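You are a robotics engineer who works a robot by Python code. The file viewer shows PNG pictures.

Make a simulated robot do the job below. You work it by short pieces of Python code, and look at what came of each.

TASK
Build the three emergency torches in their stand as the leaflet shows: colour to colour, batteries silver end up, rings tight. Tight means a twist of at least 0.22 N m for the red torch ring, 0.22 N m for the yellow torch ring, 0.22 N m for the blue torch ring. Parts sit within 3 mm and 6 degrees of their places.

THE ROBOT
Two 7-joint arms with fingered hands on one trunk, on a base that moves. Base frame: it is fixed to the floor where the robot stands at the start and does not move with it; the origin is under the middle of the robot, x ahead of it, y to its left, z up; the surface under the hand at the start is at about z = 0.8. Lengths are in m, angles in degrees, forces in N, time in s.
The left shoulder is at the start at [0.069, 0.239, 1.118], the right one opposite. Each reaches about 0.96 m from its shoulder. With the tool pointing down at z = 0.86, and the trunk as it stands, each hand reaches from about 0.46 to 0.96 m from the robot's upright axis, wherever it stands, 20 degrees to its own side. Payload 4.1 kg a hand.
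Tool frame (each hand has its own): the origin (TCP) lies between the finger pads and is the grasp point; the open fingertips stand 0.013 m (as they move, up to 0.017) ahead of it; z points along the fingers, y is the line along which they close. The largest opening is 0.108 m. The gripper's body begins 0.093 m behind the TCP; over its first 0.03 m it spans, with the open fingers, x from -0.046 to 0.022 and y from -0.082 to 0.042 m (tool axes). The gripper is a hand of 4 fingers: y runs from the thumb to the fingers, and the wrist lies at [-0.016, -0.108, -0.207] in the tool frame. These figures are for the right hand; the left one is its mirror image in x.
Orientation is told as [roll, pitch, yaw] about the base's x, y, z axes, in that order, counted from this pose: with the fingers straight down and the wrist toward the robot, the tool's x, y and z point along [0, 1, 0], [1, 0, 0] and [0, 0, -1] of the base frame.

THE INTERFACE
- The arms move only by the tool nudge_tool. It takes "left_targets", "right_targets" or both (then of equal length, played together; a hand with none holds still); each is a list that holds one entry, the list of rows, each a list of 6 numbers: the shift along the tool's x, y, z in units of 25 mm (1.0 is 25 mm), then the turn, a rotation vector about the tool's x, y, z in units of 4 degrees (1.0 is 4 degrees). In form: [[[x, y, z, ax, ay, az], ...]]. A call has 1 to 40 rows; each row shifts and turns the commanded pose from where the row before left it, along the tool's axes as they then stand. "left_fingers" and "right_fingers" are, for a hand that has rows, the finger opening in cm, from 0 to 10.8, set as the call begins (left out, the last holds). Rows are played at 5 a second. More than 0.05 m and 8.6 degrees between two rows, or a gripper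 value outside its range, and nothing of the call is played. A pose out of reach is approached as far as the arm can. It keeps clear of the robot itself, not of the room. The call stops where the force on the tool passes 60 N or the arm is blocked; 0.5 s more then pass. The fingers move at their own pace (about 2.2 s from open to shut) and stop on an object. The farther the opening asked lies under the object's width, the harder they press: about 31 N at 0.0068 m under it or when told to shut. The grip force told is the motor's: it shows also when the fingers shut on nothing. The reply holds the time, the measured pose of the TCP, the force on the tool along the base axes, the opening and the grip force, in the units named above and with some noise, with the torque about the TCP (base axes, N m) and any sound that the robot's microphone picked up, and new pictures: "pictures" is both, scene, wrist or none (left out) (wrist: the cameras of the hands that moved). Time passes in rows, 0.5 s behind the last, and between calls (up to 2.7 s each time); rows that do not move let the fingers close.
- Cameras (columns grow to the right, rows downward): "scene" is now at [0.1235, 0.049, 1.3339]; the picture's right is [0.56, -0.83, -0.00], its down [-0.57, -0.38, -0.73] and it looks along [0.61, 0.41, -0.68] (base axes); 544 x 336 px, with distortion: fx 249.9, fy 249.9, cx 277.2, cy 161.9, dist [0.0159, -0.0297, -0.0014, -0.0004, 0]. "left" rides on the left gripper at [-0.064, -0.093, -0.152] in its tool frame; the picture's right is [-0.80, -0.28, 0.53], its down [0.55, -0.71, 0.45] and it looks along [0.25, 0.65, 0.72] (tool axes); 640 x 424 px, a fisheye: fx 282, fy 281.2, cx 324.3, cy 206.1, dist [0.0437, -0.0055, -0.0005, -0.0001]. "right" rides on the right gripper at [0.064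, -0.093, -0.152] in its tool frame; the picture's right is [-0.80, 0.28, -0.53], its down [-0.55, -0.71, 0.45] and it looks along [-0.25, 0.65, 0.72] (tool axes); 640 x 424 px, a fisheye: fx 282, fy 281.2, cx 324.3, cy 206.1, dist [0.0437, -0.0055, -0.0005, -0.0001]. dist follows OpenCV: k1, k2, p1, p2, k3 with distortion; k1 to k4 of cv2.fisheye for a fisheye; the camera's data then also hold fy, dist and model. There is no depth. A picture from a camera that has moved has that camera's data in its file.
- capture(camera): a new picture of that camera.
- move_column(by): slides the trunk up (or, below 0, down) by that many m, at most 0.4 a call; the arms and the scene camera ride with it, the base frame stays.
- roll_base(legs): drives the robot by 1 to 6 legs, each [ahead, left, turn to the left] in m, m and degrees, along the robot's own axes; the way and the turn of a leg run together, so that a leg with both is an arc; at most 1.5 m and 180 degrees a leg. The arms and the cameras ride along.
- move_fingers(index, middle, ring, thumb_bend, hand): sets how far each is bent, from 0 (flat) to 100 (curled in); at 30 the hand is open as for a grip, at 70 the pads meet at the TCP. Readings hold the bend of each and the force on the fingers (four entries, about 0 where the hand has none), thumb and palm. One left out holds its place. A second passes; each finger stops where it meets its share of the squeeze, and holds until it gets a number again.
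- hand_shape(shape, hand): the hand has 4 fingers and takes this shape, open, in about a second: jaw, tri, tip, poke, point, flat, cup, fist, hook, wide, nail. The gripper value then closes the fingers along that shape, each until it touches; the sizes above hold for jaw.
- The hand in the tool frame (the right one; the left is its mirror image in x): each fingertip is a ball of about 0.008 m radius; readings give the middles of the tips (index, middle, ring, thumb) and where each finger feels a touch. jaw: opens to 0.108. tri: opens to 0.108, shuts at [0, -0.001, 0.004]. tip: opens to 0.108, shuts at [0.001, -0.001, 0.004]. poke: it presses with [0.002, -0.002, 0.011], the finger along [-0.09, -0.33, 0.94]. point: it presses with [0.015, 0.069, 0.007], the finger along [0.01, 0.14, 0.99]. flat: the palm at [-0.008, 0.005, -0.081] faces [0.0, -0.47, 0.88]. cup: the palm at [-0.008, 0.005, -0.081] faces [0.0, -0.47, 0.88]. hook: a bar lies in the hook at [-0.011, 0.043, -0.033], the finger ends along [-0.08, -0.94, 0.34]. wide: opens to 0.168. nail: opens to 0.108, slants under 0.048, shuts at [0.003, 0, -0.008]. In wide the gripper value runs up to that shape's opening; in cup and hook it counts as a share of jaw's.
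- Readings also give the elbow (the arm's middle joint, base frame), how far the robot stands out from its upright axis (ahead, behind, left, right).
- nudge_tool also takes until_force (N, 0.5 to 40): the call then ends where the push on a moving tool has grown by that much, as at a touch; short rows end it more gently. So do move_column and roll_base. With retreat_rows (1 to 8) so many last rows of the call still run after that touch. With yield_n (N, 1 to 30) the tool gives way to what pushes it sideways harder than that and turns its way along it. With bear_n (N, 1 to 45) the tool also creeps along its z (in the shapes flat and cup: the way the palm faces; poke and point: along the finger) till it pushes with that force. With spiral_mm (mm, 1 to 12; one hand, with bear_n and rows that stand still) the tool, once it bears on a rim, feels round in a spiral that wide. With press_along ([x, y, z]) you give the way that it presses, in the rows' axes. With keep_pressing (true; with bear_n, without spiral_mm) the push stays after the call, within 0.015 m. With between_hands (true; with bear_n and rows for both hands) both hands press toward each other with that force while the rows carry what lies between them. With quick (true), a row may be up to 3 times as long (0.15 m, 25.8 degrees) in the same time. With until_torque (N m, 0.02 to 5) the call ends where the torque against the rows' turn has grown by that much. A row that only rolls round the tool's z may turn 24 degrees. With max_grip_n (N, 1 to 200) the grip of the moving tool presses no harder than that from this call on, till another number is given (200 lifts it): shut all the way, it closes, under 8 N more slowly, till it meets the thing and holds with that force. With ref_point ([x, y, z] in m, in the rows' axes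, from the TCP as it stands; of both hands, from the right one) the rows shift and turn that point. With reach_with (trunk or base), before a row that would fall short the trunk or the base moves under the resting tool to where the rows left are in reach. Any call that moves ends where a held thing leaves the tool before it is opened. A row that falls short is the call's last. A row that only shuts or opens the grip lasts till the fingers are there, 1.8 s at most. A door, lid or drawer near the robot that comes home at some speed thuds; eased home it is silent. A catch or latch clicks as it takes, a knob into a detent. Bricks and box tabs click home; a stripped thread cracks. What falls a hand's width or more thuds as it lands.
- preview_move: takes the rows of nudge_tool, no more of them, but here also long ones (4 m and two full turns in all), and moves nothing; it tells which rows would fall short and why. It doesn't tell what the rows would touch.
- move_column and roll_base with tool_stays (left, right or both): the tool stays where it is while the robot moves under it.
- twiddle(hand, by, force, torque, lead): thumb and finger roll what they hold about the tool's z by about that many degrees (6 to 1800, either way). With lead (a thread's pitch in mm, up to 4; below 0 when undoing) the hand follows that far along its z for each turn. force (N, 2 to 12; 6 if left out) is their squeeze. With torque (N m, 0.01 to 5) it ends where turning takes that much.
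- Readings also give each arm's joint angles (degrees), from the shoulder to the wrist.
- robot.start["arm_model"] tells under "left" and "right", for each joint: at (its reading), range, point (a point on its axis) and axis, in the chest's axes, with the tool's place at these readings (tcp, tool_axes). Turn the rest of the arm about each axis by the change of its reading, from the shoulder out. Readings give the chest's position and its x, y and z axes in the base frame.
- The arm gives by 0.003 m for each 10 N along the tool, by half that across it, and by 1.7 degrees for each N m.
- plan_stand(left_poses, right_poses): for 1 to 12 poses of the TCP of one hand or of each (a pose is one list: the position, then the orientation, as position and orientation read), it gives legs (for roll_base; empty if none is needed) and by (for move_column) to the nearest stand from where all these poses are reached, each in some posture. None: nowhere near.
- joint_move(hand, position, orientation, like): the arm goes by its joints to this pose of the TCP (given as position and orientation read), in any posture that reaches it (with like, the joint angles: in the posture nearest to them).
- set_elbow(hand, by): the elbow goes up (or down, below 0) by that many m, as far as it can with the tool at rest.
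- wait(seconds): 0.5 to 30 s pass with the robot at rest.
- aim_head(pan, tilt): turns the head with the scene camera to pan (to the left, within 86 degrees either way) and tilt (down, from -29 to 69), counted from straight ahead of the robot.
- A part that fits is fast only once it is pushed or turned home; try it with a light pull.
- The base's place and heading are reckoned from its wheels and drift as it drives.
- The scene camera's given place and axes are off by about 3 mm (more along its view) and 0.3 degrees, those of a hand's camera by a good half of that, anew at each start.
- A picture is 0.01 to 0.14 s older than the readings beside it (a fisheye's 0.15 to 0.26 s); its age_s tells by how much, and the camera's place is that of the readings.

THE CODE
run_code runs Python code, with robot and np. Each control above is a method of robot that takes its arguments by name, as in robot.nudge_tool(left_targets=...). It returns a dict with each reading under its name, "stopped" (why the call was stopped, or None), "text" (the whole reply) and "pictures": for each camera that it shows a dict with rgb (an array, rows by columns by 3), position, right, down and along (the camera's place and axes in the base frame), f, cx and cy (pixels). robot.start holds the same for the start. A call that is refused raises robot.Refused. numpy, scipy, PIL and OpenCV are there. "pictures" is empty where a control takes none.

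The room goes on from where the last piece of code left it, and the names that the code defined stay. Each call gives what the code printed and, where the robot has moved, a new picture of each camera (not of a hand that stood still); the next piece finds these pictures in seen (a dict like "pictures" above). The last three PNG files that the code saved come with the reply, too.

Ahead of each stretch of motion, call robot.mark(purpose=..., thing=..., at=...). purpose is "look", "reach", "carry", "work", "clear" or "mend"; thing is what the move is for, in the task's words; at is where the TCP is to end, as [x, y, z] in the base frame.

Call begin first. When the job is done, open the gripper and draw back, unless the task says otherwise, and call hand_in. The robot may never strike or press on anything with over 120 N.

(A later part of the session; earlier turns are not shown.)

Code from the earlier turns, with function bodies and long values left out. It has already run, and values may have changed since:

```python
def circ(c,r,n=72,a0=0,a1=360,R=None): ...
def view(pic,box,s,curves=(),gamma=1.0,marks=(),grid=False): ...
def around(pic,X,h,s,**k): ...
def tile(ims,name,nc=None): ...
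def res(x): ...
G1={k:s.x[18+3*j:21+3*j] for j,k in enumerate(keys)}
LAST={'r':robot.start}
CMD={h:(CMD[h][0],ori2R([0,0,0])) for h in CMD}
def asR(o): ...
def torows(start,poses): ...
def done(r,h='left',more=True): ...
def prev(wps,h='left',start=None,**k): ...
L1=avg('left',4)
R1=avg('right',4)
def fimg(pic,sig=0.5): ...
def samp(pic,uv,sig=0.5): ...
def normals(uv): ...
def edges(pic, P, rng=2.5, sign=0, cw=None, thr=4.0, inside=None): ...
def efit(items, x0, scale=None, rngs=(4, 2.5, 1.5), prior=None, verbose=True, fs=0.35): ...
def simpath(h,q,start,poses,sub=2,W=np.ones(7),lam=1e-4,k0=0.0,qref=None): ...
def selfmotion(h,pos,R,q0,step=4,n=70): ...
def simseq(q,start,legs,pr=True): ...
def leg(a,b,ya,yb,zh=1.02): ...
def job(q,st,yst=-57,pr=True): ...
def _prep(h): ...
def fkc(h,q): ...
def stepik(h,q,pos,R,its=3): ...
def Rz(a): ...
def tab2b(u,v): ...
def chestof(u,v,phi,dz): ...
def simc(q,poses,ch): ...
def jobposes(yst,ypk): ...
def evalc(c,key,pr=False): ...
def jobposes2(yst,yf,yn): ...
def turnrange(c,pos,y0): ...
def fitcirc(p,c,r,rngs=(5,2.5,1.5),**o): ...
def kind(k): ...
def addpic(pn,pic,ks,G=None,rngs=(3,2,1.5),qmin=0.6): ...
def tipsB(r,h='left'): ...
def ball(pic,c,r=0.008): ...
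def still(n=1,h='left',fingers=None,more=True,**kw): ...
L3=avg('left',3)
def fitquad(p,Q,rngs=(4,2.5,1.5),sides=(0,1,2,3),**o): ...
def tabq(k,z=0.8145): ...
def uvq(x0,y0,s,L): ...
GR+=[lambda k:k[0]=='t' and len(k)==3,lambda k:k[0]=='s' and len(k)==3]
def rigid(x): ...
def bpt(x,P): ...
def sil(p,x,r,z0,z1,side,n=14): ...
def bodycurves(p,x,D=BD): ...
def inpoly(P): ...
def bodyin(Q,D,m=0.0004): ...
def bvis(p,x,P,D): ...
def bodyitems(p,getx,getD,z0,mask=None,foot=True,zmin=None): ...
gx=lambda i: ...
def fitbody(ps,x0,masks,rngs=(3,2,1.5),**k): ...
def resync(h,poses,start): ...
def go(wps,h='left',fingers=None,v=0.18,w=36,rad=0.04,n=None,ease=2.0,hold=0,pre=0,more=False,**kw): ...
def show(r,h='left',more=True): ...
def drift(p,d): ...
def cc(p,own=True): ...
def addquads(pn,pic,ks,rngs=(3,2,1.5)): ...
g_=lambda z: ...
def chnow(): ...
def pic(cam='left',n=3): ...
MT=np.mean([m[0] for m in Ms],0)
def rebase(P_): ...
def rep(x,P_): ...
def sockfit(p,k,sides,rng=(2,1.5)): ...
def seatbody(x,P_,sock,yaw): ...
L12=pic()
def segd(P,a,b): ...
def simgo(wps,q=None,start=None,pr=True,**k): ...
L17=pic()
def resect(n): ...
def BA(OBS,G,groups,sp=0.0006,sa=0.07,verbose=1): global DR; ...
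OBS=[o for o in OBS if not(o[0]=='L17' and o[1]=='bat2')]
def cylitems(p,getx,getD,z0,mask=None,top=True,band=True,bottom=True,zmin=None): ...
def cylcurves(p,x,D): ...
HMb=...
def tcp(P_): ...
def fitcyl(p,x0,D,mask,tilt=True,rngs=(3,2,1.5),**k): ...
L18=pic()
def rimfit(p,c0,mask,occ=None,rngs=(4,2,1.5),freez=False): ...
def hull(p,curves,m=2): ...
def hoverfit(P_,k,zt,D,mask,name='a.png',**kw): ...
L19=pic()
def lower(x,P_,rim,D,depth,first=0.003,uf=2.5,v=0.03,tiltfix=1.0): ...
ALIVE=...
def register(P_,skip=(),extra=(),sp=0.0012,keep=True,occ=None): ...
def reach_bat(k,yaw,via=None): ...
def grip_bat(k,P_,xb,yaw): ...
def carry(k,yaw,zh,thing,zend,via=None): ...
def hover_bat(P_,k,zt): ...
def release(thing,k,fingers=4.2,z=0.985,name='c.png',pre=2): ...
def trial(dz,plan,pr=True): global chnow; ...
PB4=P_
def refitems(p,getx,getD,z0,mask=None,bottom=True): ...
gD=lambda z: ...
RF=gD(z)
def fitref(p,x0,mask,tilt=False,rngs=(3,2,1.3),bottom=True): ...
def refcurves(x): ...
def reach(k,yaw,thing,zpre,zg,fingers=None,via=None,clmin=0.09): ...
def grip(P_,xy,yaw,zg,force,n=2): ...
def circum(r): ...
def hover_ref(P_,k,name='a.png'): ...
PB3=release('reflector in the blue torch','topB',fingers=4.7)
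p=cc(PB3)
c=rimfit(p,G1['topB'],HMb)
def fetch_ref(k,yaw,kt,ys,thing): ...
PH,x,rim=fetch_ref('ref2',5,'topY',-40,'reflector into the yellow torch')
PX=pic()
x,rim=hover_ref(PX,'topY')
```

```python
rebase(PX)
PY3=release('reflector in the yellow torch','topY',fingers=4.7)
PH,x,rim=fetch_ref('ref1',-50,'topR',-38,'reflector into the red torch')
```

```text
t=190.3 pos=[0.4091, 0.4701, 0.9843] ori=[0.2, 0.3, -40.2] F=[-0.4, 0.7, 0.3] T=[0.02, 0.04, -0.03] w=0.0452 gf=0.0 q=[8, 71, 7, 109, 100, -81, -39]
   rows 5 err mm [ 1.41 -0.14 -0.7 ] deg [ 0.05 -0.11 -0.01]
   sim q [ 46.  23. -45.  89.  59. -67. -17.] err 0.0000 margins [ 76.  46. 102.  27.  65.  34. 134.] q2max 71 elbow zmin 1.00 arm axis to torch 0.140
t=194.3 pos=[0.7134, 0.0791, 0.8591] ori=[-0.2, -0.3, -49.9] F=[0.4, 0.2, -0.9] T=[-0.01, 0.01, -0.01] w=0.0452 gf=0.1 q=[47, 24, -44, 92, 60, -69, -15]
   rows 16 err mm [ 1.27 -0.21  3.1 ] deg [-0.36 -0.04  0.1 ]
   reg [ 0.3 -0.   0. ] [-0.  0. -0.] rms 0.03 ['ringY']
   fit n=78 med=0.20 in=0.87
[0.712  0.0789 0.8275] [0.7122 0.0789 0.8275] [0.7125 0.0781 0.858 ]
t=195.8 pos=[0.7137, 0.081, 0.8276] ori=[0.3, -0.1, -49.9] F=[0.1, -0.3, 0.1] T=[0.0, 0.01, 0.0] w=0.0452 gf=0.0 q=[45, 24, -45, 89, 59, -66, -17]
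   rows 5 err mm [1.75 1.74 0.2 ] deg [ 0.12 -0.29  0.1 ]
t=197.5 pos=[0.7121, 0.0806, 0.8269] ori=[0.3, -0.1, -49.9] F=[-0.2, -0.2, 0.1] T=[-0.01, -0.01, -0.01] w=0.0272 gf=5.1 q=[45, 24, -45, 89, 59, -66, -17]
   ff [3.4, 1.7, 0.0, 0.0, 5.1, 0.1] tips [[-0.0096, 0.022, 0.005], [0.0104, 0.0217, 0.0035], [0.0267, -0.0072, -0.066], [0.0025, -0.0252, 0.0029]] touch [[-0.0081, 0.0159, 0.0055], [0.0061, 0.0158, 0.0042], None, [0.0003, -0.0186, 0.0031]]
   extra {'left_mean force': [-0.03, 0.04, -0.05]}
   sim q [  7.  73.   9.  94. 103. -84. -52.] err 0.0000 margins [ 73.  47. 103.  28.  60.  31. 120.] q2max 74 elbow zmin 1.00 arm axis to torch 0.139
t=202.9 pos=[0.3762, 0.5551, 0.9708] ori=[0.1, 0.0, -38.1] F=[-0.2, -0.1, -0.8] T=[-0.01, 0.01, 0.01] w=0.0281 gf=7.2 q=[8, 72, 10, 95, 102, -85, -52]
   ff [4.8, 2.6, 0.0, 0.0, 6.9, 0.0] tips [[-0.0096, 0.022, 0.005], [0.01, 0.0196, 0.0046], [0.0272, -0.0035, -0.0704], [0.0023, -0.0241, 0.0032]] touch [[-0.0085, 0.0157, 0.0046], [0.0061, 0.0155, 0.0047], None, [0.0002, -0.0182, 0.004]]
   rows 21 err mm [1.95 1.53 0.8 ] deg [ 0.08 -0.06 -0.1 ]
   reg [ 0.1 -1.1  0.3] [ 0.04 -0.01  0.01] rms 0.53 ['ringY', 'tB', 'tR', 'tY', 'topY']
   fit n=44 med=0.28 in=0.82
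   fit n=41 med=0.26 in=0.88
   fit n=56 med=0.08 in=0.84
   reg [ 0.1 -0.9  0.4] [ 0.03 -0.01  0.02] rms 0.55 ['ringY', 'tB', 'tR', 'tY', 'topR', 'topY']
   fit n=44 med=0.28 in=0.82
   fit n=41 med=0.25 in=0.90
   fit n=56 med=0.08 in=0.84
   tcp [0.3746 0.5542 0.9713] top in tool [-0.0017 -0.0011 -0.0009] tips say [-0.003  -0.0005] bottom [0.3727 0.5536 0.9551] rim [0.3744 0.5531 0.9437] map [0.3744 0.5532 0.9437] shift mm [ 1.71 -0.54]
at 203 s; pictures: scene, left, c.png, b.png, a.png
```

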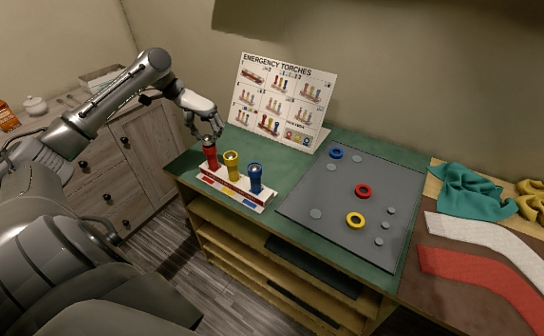

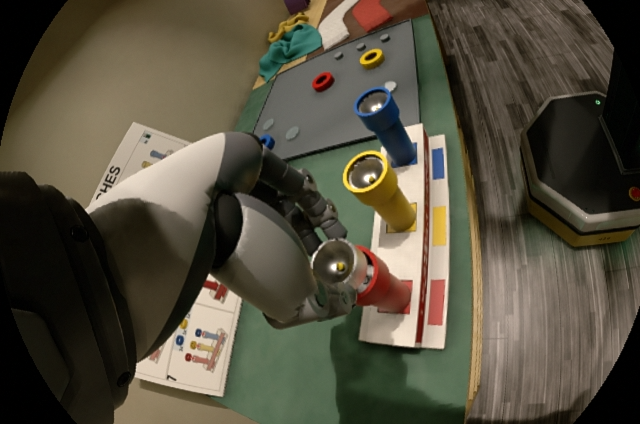

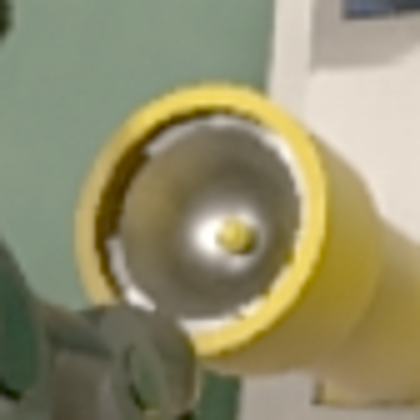

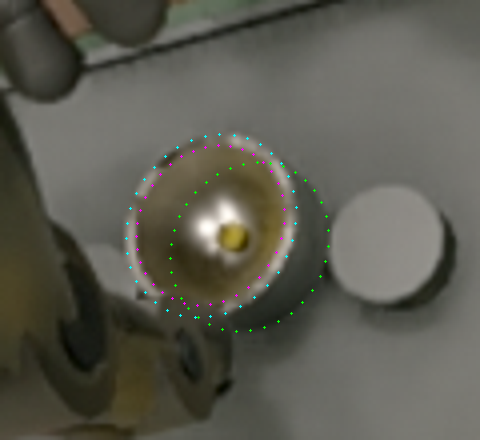

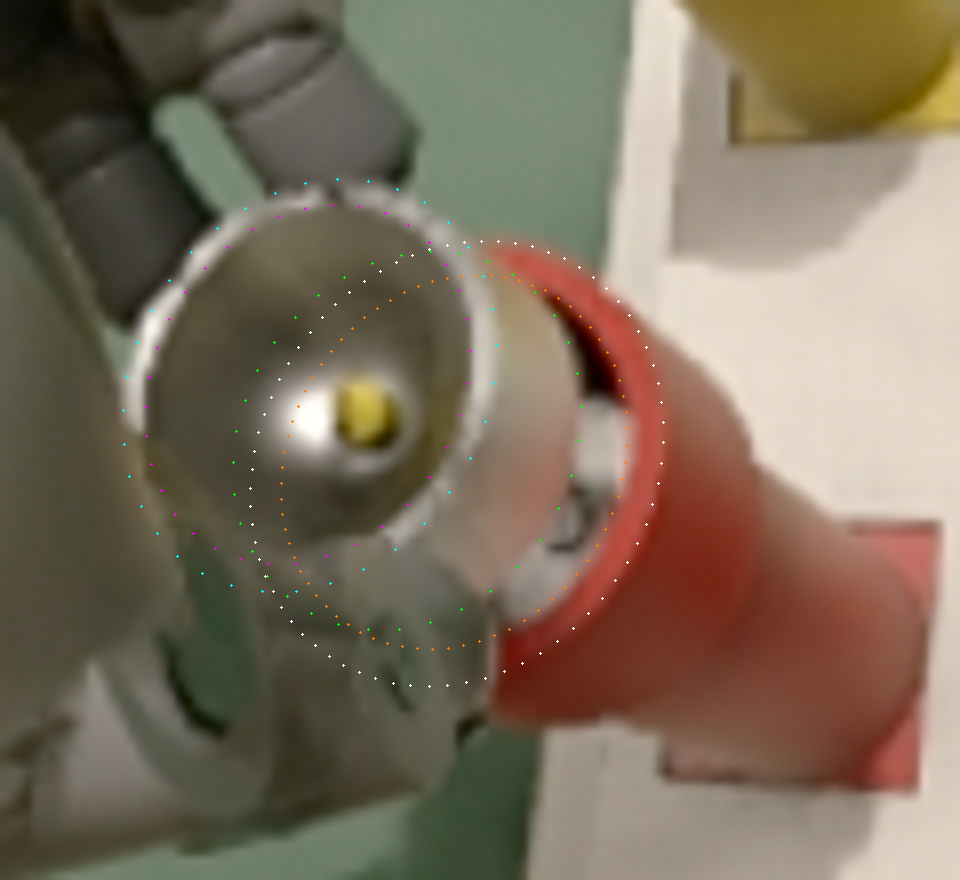

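```python
r=lower(x,PH,rim+[-0.0006,0,0],RF,0.0036,first=0.005,uf=2,v=0.016,tiltfix=0)
PX=pic();x,rim=hover_ref(PX,'topR')
```

```text
t=204.6 pos=[0.3767, 0.5536, 0.9566] ori=[0.1, 0.0, -38.1] F=[-0.4, 0.5, 0.0] T=[-0.04, -0.01, 0.03] w=0.0277 gf=6.6 q=[8, 70, 9, 94, 101, -84, -52]
   rows 6 err mm [ 1.02 -0.11  0.35] deg [ 0.09 -0.04  0.09]
   depth reached mm 3.2
   reg [ 0.7 -1.3  1.3] [ 0.02 -0.02 -0.04] rms 0.60 ['lens2', 'ringY', 'tB', 'tR', 'tY', 'topB', 'topY']
   fit n=53 med=0.46 in=0.58
   fit n=43 med=0.29 in=0.79
   fit n=32 med=0.09 in=0.94
   reg [ 0.8 -1.   1.4] [ 0.01 -0.05 -0.02] rms 0.63 ['lens2', 'ringY', 'tB', 'tR', 'tY', 'topR', 'topY']
   fit n=53 med=0.46 in=0.58
   fit n=44 med=0.28 in=0.80
   fit n=32 med=0.08 in=0.94
   tcp [0.3759 0.5534 0.9571] top in tool [-0.0016 -0.0013 -0.0008] tips say [-0.003  -0.0005] bottom [0.3739 0.5528 0.9408] rim [0.3742 0.5531 0.9437] map [0.3744 0.5532 0.9437] shift mm [0.33 0.22]
at 205 s; pictures: scene, left, a.png
```

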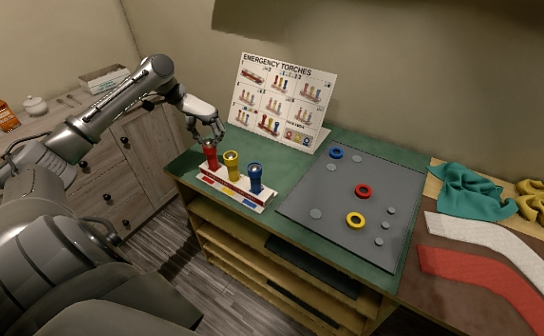

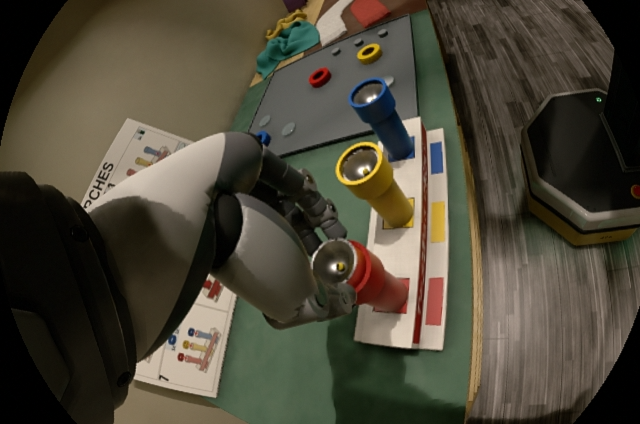

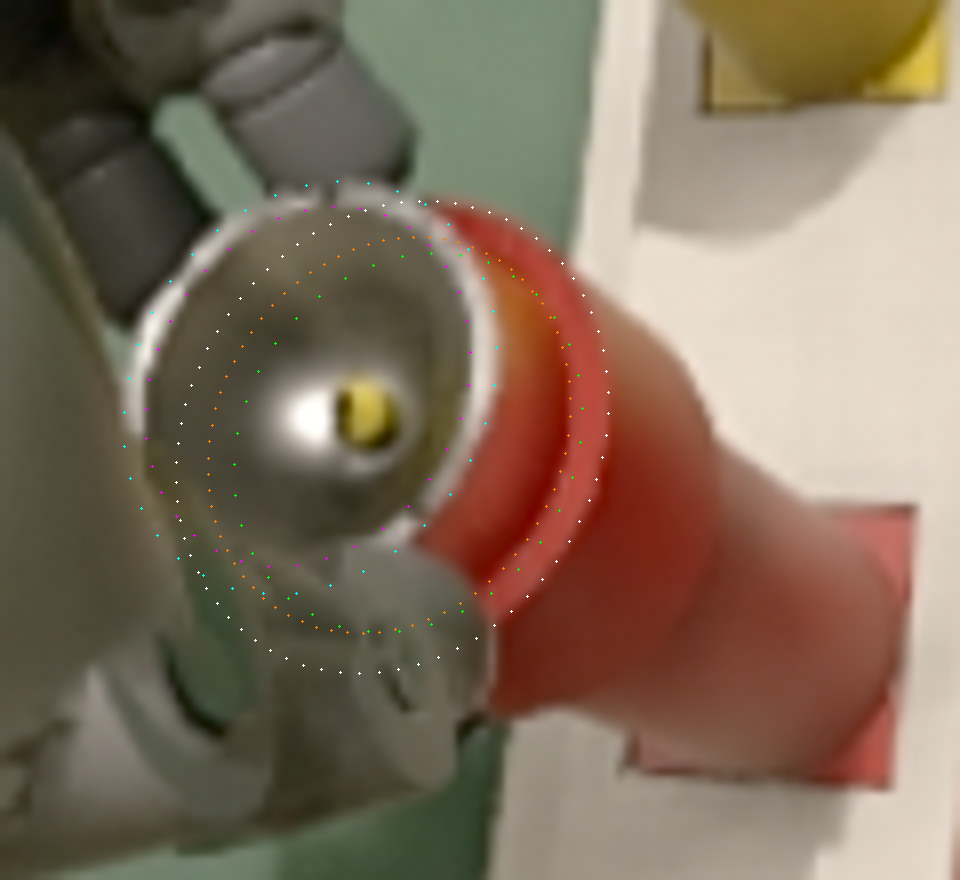

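```python
rebase(PX)
PR3=release('reflector in the red torch','topR',fingers=4.7)
register(PR3,keep=False,sp=0.003);p=cc(PR3)
tile([around(p,G1[k],36,8,gamma=0.6,curves=[circ(G1[k]-[0,0,0.004],0.0168,24),circ(G1[k],0.0215,24)]) for k in ('topR','topY','topB')],'c.png')
V=[(L17,'lens1'),(L18,'lens1'),(L3,'lens1'),(L1,'lens1'),(R1,'lens1'),(L12,'lens3'),(PB4,'lens3'),(L19,'lens1')]
tile([around(cc(P_),G1[k],26,9,gamma=0.8,curves=[circ(np.r_[G1[k][:2],0.8142],0.0171,24),circ(np.r_[G1[k][:2],0.8107],0.0171,24)]) for P_,k in V],'a.png',4)
```

```text
t=207.3 pos=[0.3767, 0.5538, 0.9831] ori=[0.0, 0.0, -38.1] F=[-0.7, -0.6, -0.2] T=[-0.01, 0.01, -0.05] w=0.0447 gf=0.0 q=[8, 72, 10, 95, 103, -86, -51]
   rows 5 err mm [ 0.77  0.44 -1.9 ] deg [-0.1   0.11  0.04]
   reg [ 0.2 -2.   1.1] [ 0.07  0.02 -0.03] rms 0.67 ['lens1', 'ringY', 'tB', 'tR', 'tY', 'topB', 'topY']
at 207 s; pictures: scene, left, c.png, a.png
```

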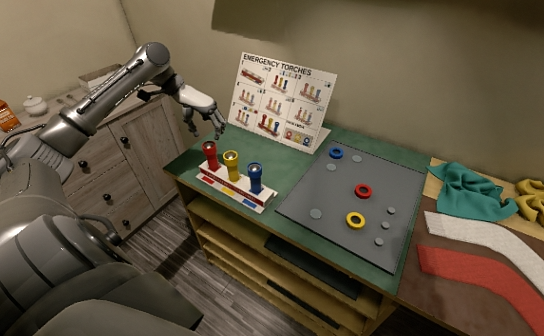

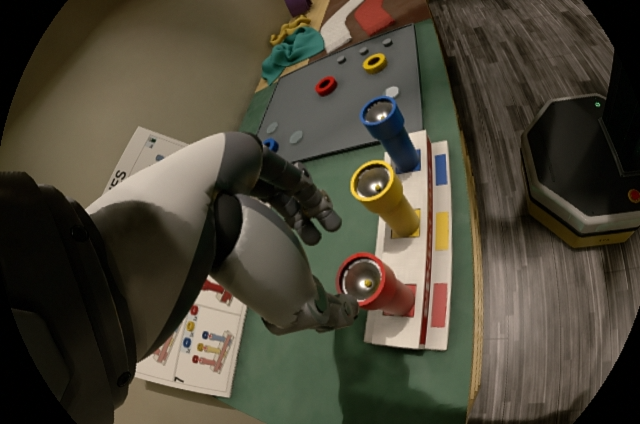

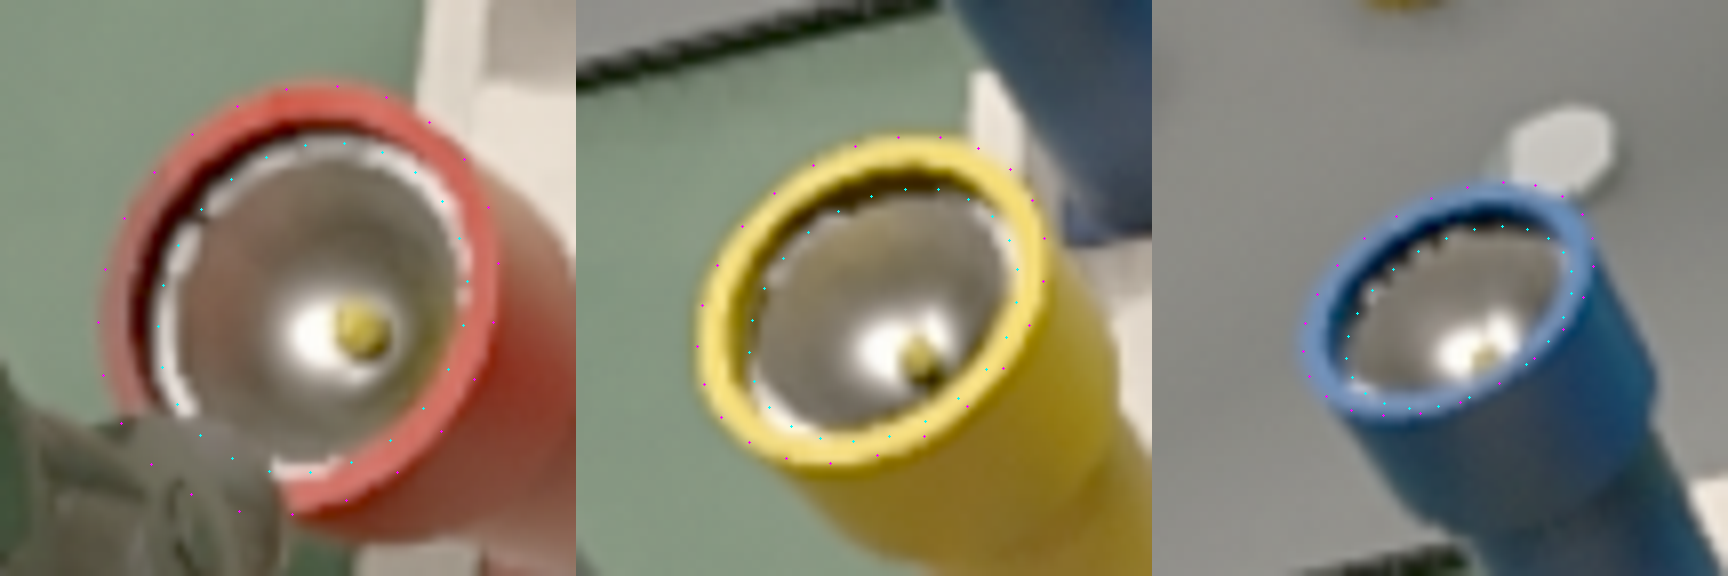

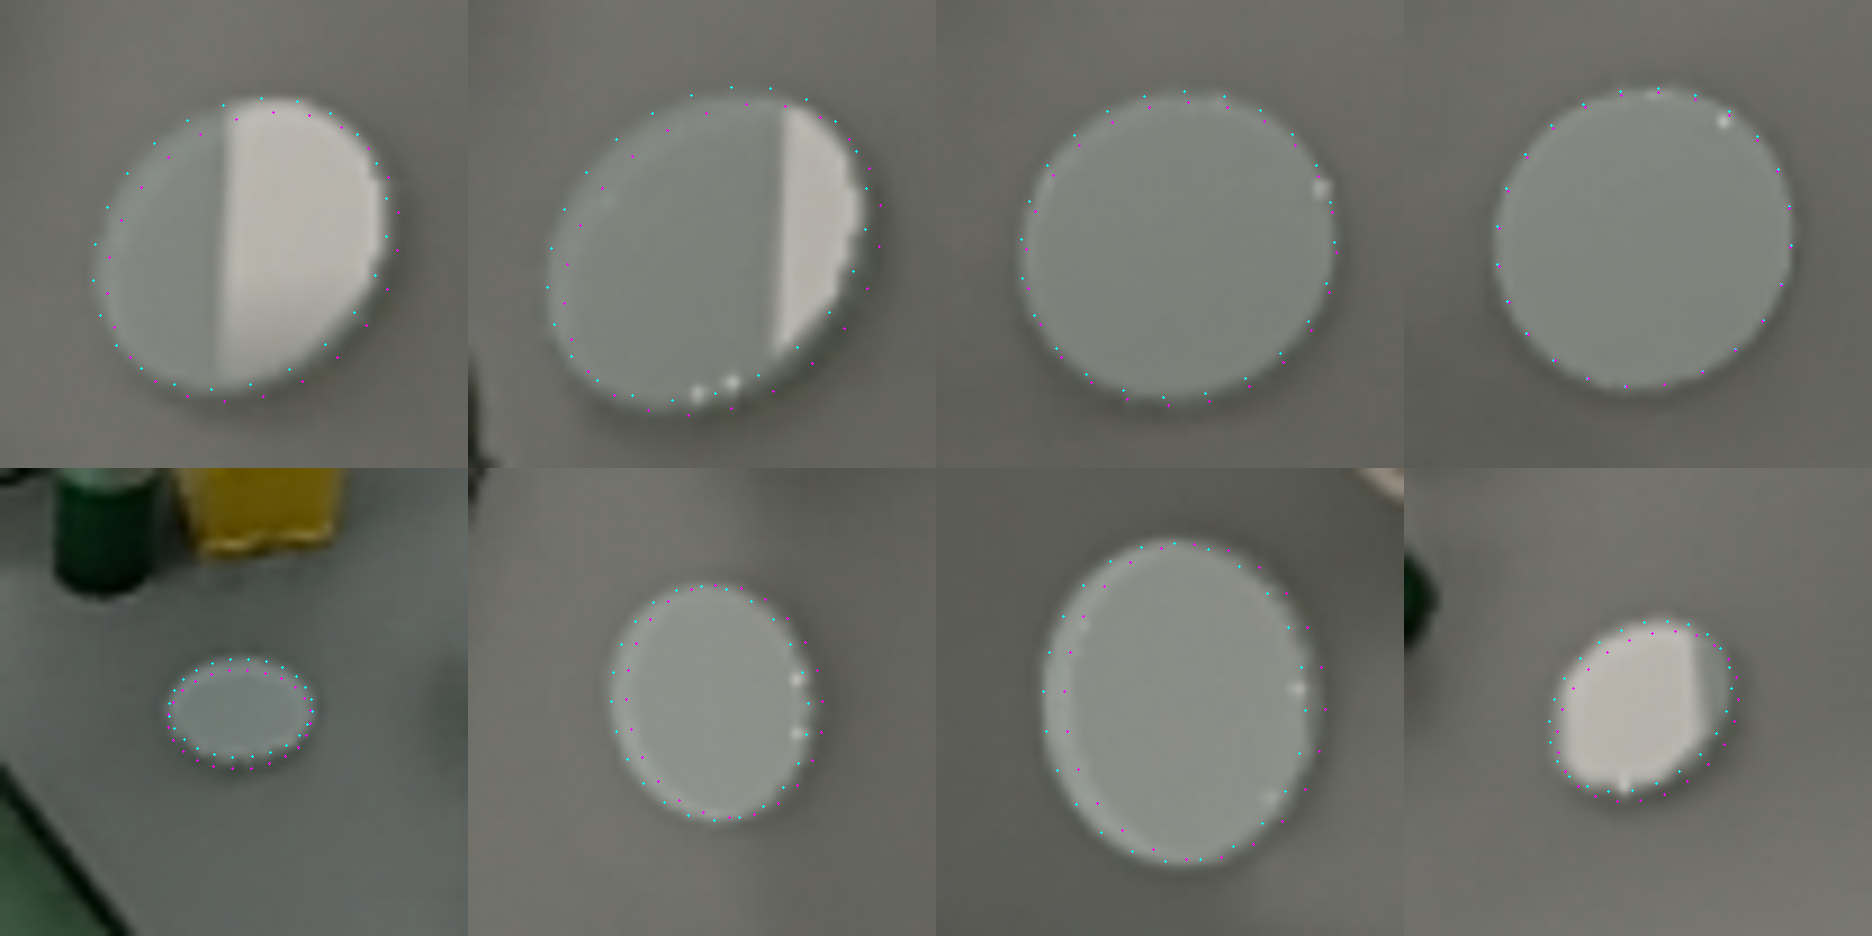

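```python
BA(OBS,G1,GR);print([G1[k] for k in('topR','topY','topB','lens1','lens2','lens3','ringY')])
b=G1['lens1'];robot.mark(purpose='reach',thing='lens',at=[b[0],b[1],0.815])
r=done(robot.hand_shape(shape='nail',hand='left'))
for y in (-20,-35,-50,-65):
    print(y,end='');simgo([([b[0],b[1],0.97],y),([b[0],b[1],0.812],y)])
    for nm,v in (('cam',MT),('wrist',np.array([0.016,-0.108,-0.207]))):
        q_=np.r_[b[:2],0.812]+asR(y)@v;print('     ',nm,q_.round(3),'to blue top',np.linalg.norm(q_-G1['topB']).round(3))
```

```text
left [-1.37 -0.04  0.51] [ 0.263  0.004 -0.048] sd [0.77 0.71 0.93] [0.044 0.047 0.047]
   L16 rms 0.70 [-0.34 -0.15 -5.81] [ 0.    -0.016  0.013]
   L19 rms 1.58 [1.12 1.2  1.49] [-0.042  0.03   0.059]
   L38 rms 1.09 [ 0.8  -0.9   1.26] [-0.006 -0.034 -0.004]
[array([0.3745, 0.553 , 0.9435]), array([0.4064, 0.4688, 0.9435]), array([0.4386, 0.385 , 0.9435]), array([0.546 , 0.2235, 0.8143]), array([0.7275, 0.3409, 0.8143]), array([0.8368, 0.3174, 0.8143]), array([0.6191, 0.1346, 0.8254])]
t=208.2 pos=[0.3768, 0.5537, 0.9831] ori=[0.0, 0.0, -38.1] F=[0.0, 0.0, -0.2] T=[-0.01, -0.03, -0.03] w=0.0993 gf=0.1 q=[8, 72, 10, 95, 103, -86, -51]
   ff [0.0, 0.0, 0.0, 0.0, 0.0, 0.1] tips [[-0.0011, 0.0608, 0.0031], [0.0098, -0.0043, -0.0484], [0.0268, -0.007, -0.0604], [0.0075, -0.0611, 0.0022]] touch None
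-20   sim q [ 18.  43. -35. 120.  40. -66.  12.] err 0.0000 margins [ 74.  66. 112.  12.  62.  30. 123.] q2max 72 elbow zmin 0.96 arm axis to torch 0.118
      cam [0.437 0.194 0.963] to blue top 0.192
      wrist [0.45  0.275 1.019] to blue top 0.134
-35   sim q [ 20.  44. -33. 117.  54. -66.  -7.] err 0.0000 margins [ 74.  67. 114.  16.  61.  30. 123.] q2max 72 elbow zmin 0.97 arm axis to torch 0.099
      cam [0.433 0.223 0.963] to blue top 0.163
      wrist [0.467 0.299 1.019] to blue top 0.118
-50   sim q [ 23.  44. -31. 113.  67. -70. -25.] err 0.0000 margins [ 74.  67. 116.  21.  61.  29. 123.] q2max 72 elbow zmin 0.98 arm axis to torch 0.084
      cam [0.437 0.252 0.963] to blue top 0.134
      wrist [0.489 0.317 1.019] to blue top 0.114
-65   sim q [ 27.  43. -31. 108.  77. -76. -42.] err 0.0000 margins [ 75.  66. 116.  26.  61.  29. 122.] q2max 72 elbow zmin 0.99 arm axis to torch 0.075
      cam [0.448 0.28  0.963] to blue top 0.108
      wrist [0.515 0.328 1.019] to blue top 0.121
at 208 s; pictures: scene, left
```

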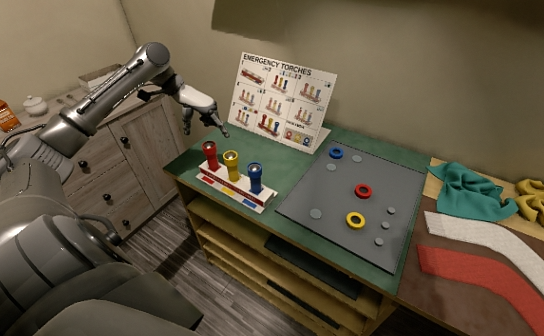

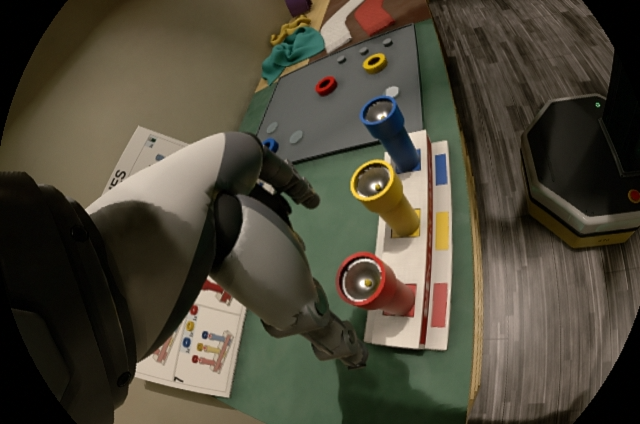

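```python
GCb=np.array([-0.002,0.0,0])
ALIVE-={'topR','topY','topB'}
P_=reach('lens1',-18,'lens',0.832,0.812,fingers=4.4)
r=LAST['r'];show(r);print(r['left_bend'])
p=cc(P_);pp,RR=tcp(P_);T=np.array(r['left_fingertips'])@RR.T+pp
c,rr,q_=fitcirc(p,G1['lens1'],0.0171,sign=-1);print(c,rr,q_,G1['lens1'],pp)
view(p,(280,190,410,340),7,curves=[ball(p,T[0]),ball(p,T[3]),circ(c,rr,36)],gamma=0.6,grid=True).save('a.png')
S5=pic('scene',4);R5=pic('right',4)
tile([around(cc(S5),pp,24,14,gamma=0.6,curves=[ball(cc(S5),T[0]),ball(cc(S5),T[3])]),around(cc(R5),pp,24,14,gamma=0.6,curves=[ball(cc(R5),T[0]),ball(cc(R5),T[3])])],'b.png')
```

```text
sim q [ 18.  43. -35. 120.  38. -67.  14.] err 0.0000 margins [ 74.  66. 112.  12.  62.  30. 123.] q2max 72 elbow zmin 0.96 arm axis to torch 0.120
t=212.2 pos=[0.548, 0.2262, 0.8316] ori=[0.1, 0.3, -17.9] F=[-0.3, -0.4, -0.5] T=[-0.02, -0.01, 0.02] w=0.0442 gf=0.0 q=[19, 43, -34, 121, 39, -69, 14]
   rows 15 err mm [ 1.34  0.8  -0.4 ] deg [0.19 0.25 0.1 ]
   reg [ 0.3 -0.1  0.4] [-0.01  0.01  0.  ] rms 0.07 ['ringY']
t=212.2 pos=[0.548, 0.2262, 0.8316] ori=[0.1, 0.3, -17.9] F=[-0.3, -0.4, -0.5] T=[-0.02, -0.01, 0.02] w=0.0442 gf=0.0 q=[19, 43, -34, 121, 39, -69, 14]
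   ff [0.0, 0.0, 0.1, 0.1, 0.0, 0.0] tips [[-0.0003, 0.0303, -0.007], [0.0108, -0.0043, -0.0515], [0.0268, -0.007, -0.0604], [0.0006, -0.0303, -0.0092]] touch None
[60.0, 93.0, 95.0, 30.0]
[0.5463 0.2232 0.8143] 0.017103681616228016 0.875 [0.546  0.2235 0.8143] [0.5482 0.2262 0.8312]
at 212 s; pictures: scene, left, a.png, b.png
```

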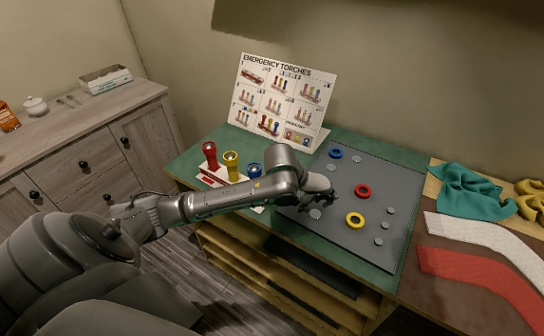

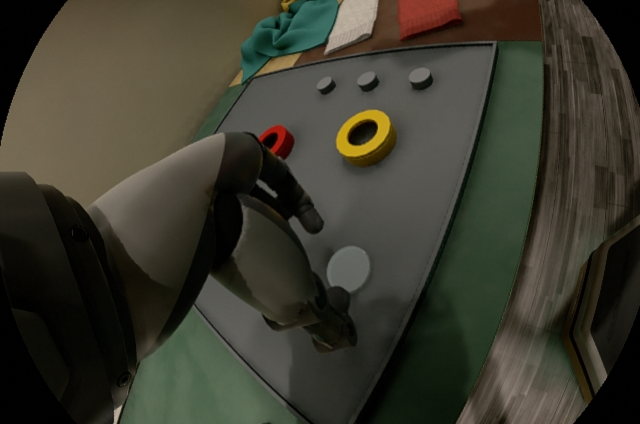

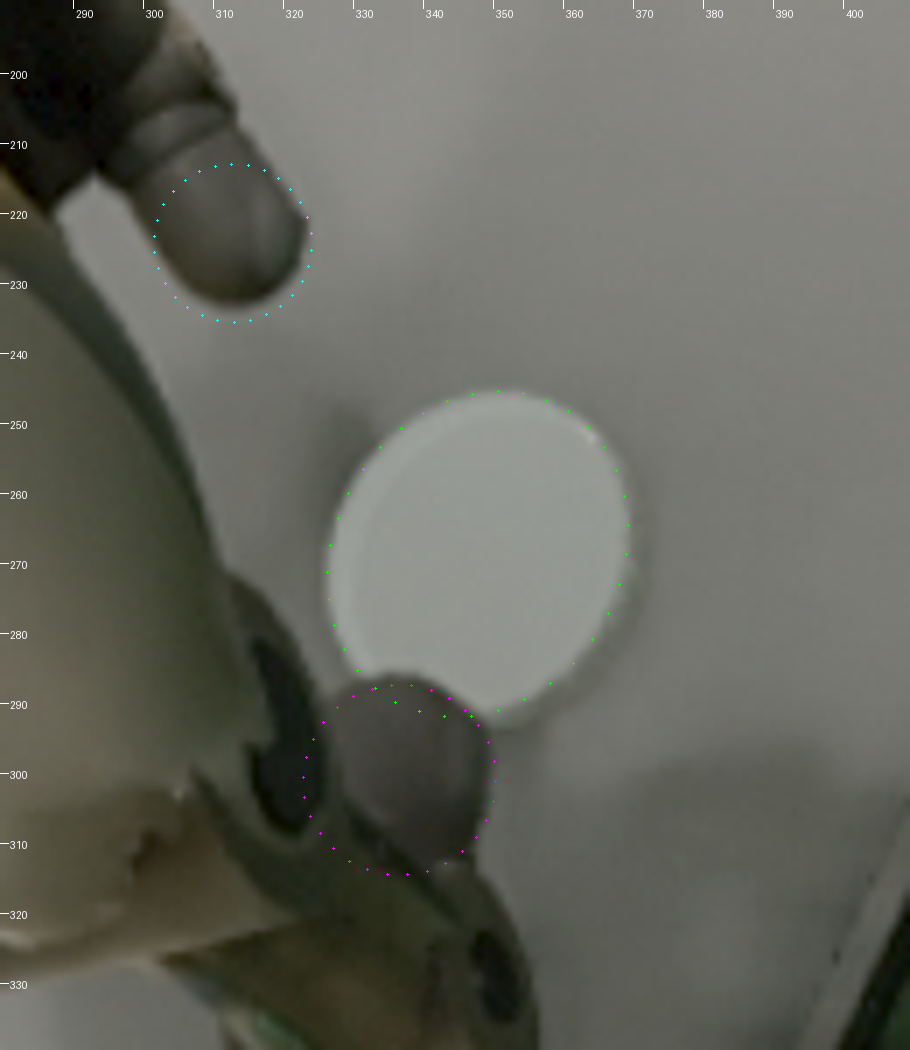

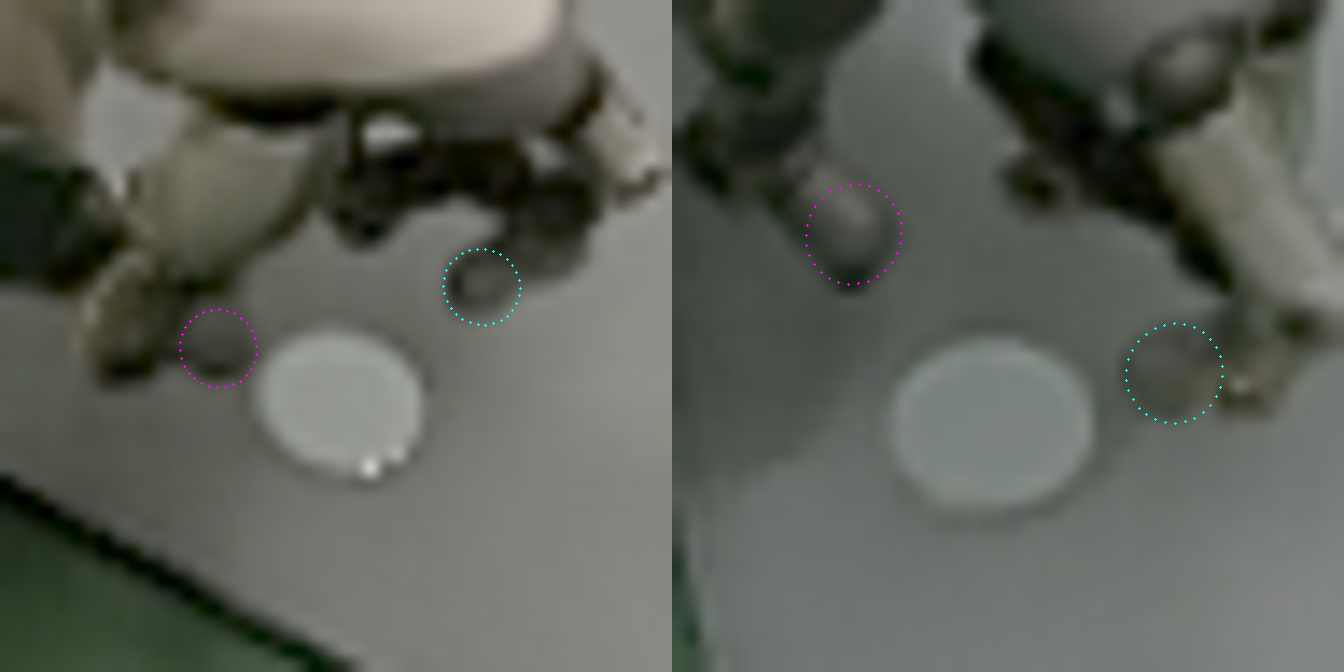

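```python
GCb=np.array([-0.0005,0.0002,0])
rebase(P_);t_=c-asR(-18)@GCb
r=go([([t_[0],t_[1],0.823],-18),([t_[0],t_[1],0.806],-18)],v=0.025,rad=0.003,ease=1,until_force=3,more=True)
PG=pic();register(PG,skip=['lens1'],keep=False);p=cc(PG);pp,RR=tcp(PG);T=np.array(r['left_fingertips'])@RR.T+pp
c,rr,q_=fitcirc(p,G1['lens1'],0.0171,sign=-1);print(c,rr,q_,pp,RR.T@(c-pp))
view(p,(280,190,410,340),7,curves=[ball(p,T[0]),ball(p,T[3]),circ(c,rr,36)],gamma=0.6,grid=True).save('a.png')
```

```text
t=214.3 pos=[0.5453, 0.2233, 0.809] ori=[-0.1, -0.4, -17.9] F=[0.0, 0.0, 0.7] T=[0.01, -0.04, 0.01] w=0.0439 gf=0.1 q=[17, 42, -35, 120, 37, -66, 13]
   STOP stopped in row 7 (left hand): the force on the tool changed by as much as was asked; the commanded pose now lies on the row's line, as far along as the tool got
   ff [0.9, 0.1, 0.0, 0.0, 0.1, 0.0] tips [[-0.0001, 0.03, -0.0072], [0.0108, -0.0043, -0.0515], [0.0268, -0.007, -0.0604], [0.0006, -0.0303, -0.0092]] touch [[-0.0041, 0.0281, 0.0013], None, None, None]
   rows 7 err mm [-0.96 -0.42  0.  ] deg [-0.22 -0.35  0.1 ]
   reg [0.3 0.8 0.1] [0.01 0.01 0.  ] rms 0.11 ['ringY']
[0.546  0.2235 0.8143] 0.017214710581097692 0.7291666666666666 [0.5448 0.2243 0.8097] [-0.0004  0.0014 -0.0046]
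at 214 s; pictures: scene, left, a.png
```

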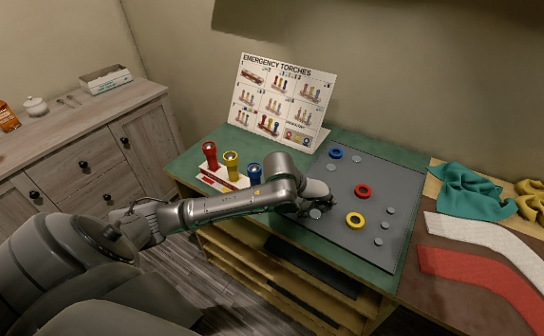

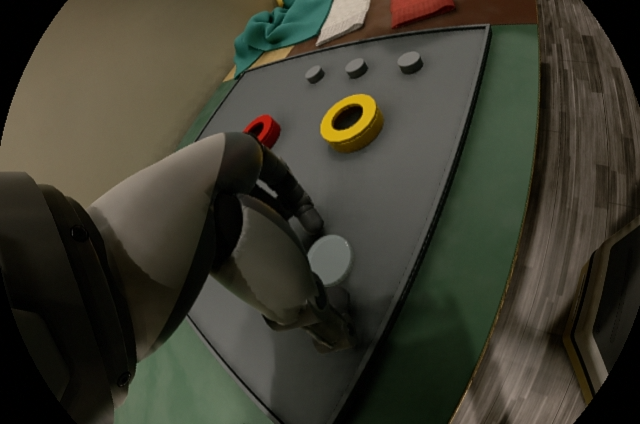

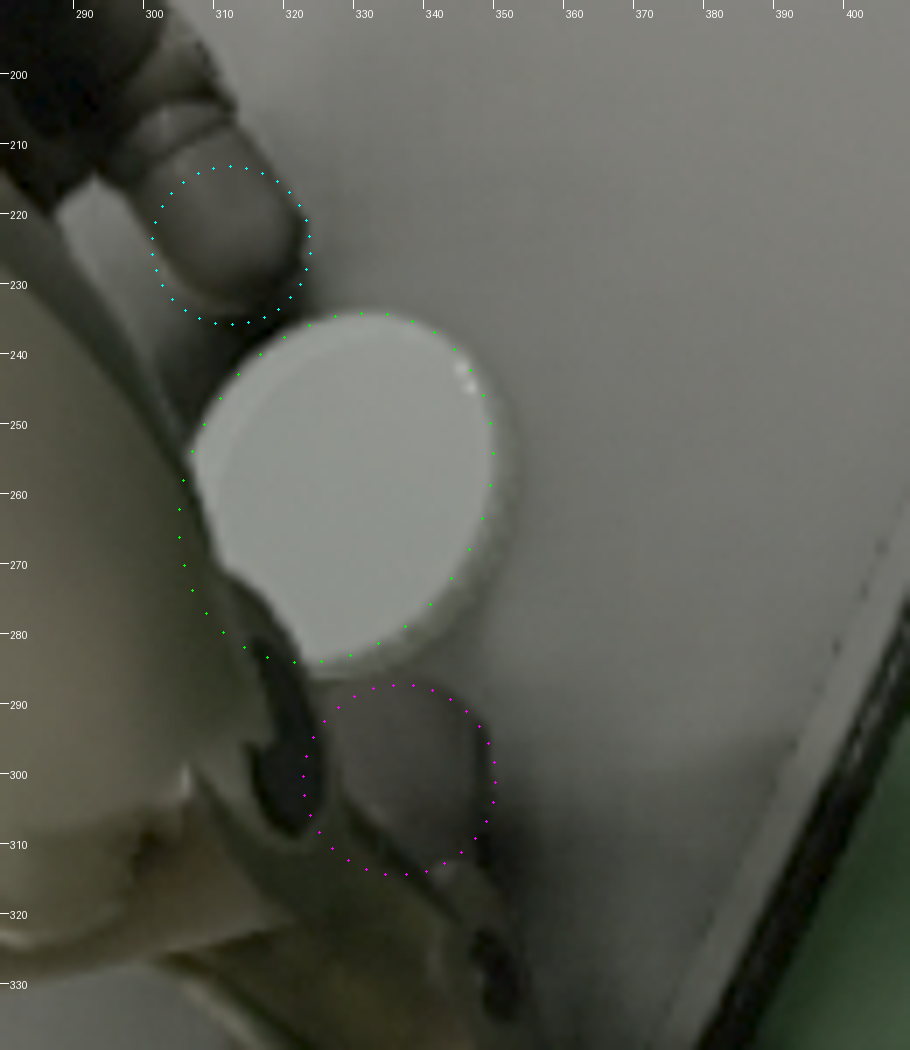

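```python
r=still(3,fingers=0,max_grip_n=5,bear_n=3)
PG=pic();register(PG,skip=['lens1'],keep=False);p=cc(PG);pp,RR=tcp(PG);T=np.array(r['left_fingertips'])@RR.T+pp
c,rr,q_=fitcirc(p,G1['lens1'],0.0171,sign=-1);print(c,rr,q_,pp,RR.T@(c-pp))
view(p,(280,200,390,320),8,curves=[ball(p,T[0]),ball(p,T[3]),circ(c,rr,36)],gamma=0.6,grid=True).save('a.png')
```

```text
t=216.4 pos=[0.5454, 0.2238, 0.8089] ori=[0.0, -0.4, -17.9] F=[-0.3, -1.3, 3.0] T=[-0.02, 0.0, 0.01] w=0.0289 gf=4.9 q=[17, 42, -35, 120, 37, -66, 13]
   ff [4.5, 0.1, 0.1, 0.0, 4.5, 0.0] tips [[-0.0014, 0.0215, -0.0079], [0.01, -0.0043, -0.0611], [0.0271, -0.0061, -0.0687], [0.0011, -0.0228, -0.0092]] touch [[-0.0004, 0.0169, -0.0031], None, None, [0.0, -0.0167, -0.0035]]
   extra {'left_mean force': [0.24, -0.32, 2.82]}
   reg [0.3 0.8 0.1] [0.01 0.01 0.  ] rms 0.10 ['ringY']
[0.5447 0.224  0.8143] 0.017186219944576885 0.5 [0.5449 0.2247 0.8096] [-0.0008  0.0001 -0.0048]
at 216 s; pictures: scene, left, a.png
```

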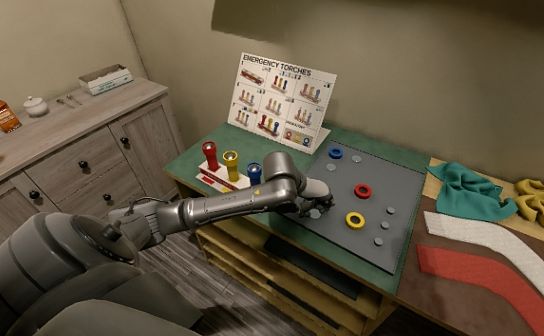

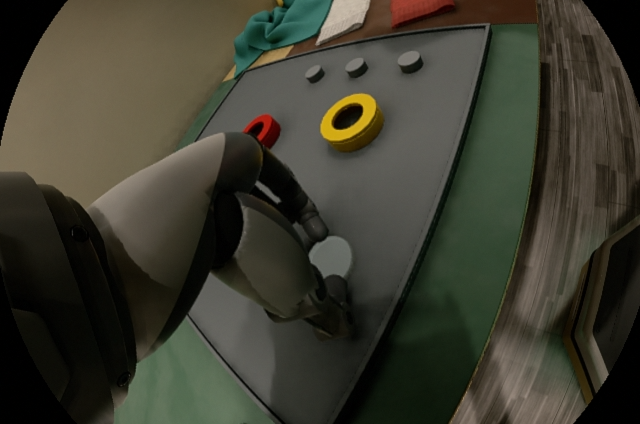

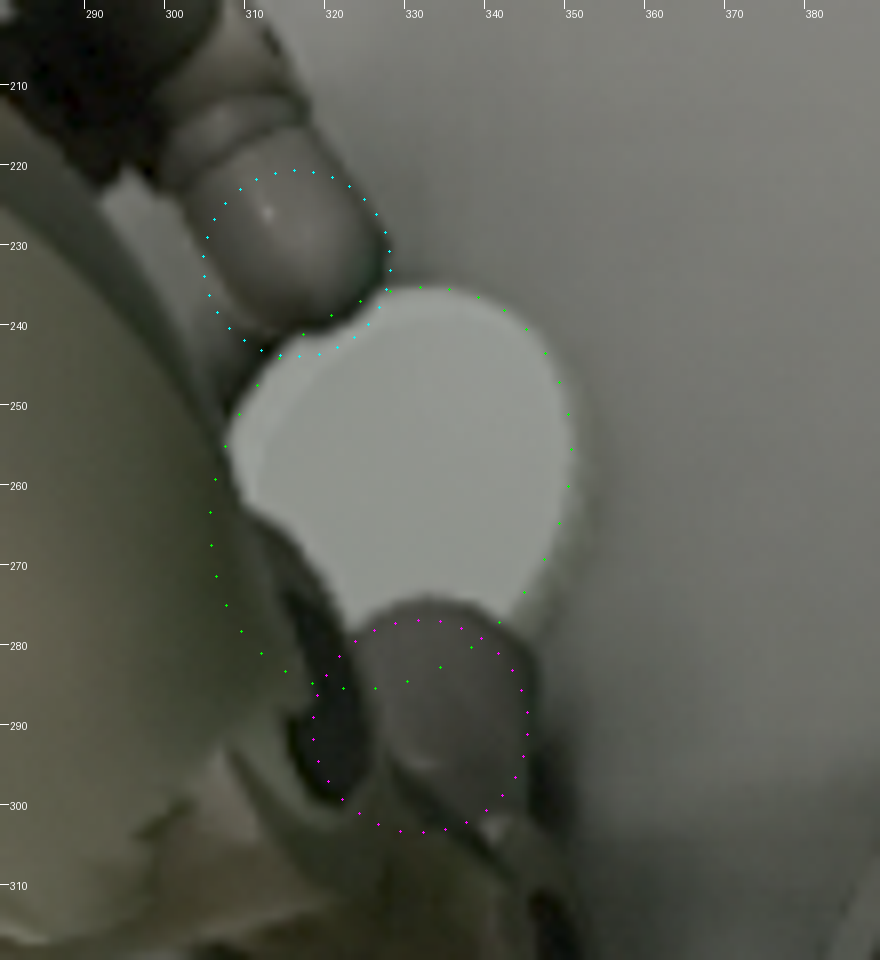

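```python
rebase(PG);c0=CMD['left'][0];s=G1['topB']
robot.mark(purpose='carry',thing='lens into the blue torch',at=[s[0],s[1],0.944])
r=go([(c0+[0,0,0.028],-18)],n=5,ease=1.5,more=True)
PU=pic();p=cc(PU);pp,RR=tcp(PU);T=np.array(r['left_fingertips'])@RR.T+pp
view(p,(280,200,390,320),8,curves=[ball(p,T[0]),ball(p,T[3]),circ(pp+RR@[-0.0008,0.0001,-0.0048],0.0171,36)],gamma=0.6,grid=True).save('a.png')
```

```text
t=217.9 pos=[0.5451, 0.225, 0.8361] ori=[0.1, 0.1, -18.3] F=[0.0, 0.7, -0.5] T=[-0.01, -0.01, 0.01] w=0.0257 gf=3.1 q=[19, 44, -34, 123, 39, -70, 15]
   ff [2.8, 0.0, 0.0, 0.0, 2.6, 0.0] tips [[-0.0022, 0.021, -0.0076], [0.0098, -0.0042, -0.0593], [0.0269, -0.0071, -0.0664], [0.0004, -0.0218, -0.0079]] touch [[-0.0011, 0.0181, 0.0003], None, None, [0.0001, -0.0168, 0.0]]
   rows 5 err mm [ 0.2   0.25 -1.47] deg [ 0.13  0.06 -0.3 ]
at 218 s; pictures: scene, left, a.png
```

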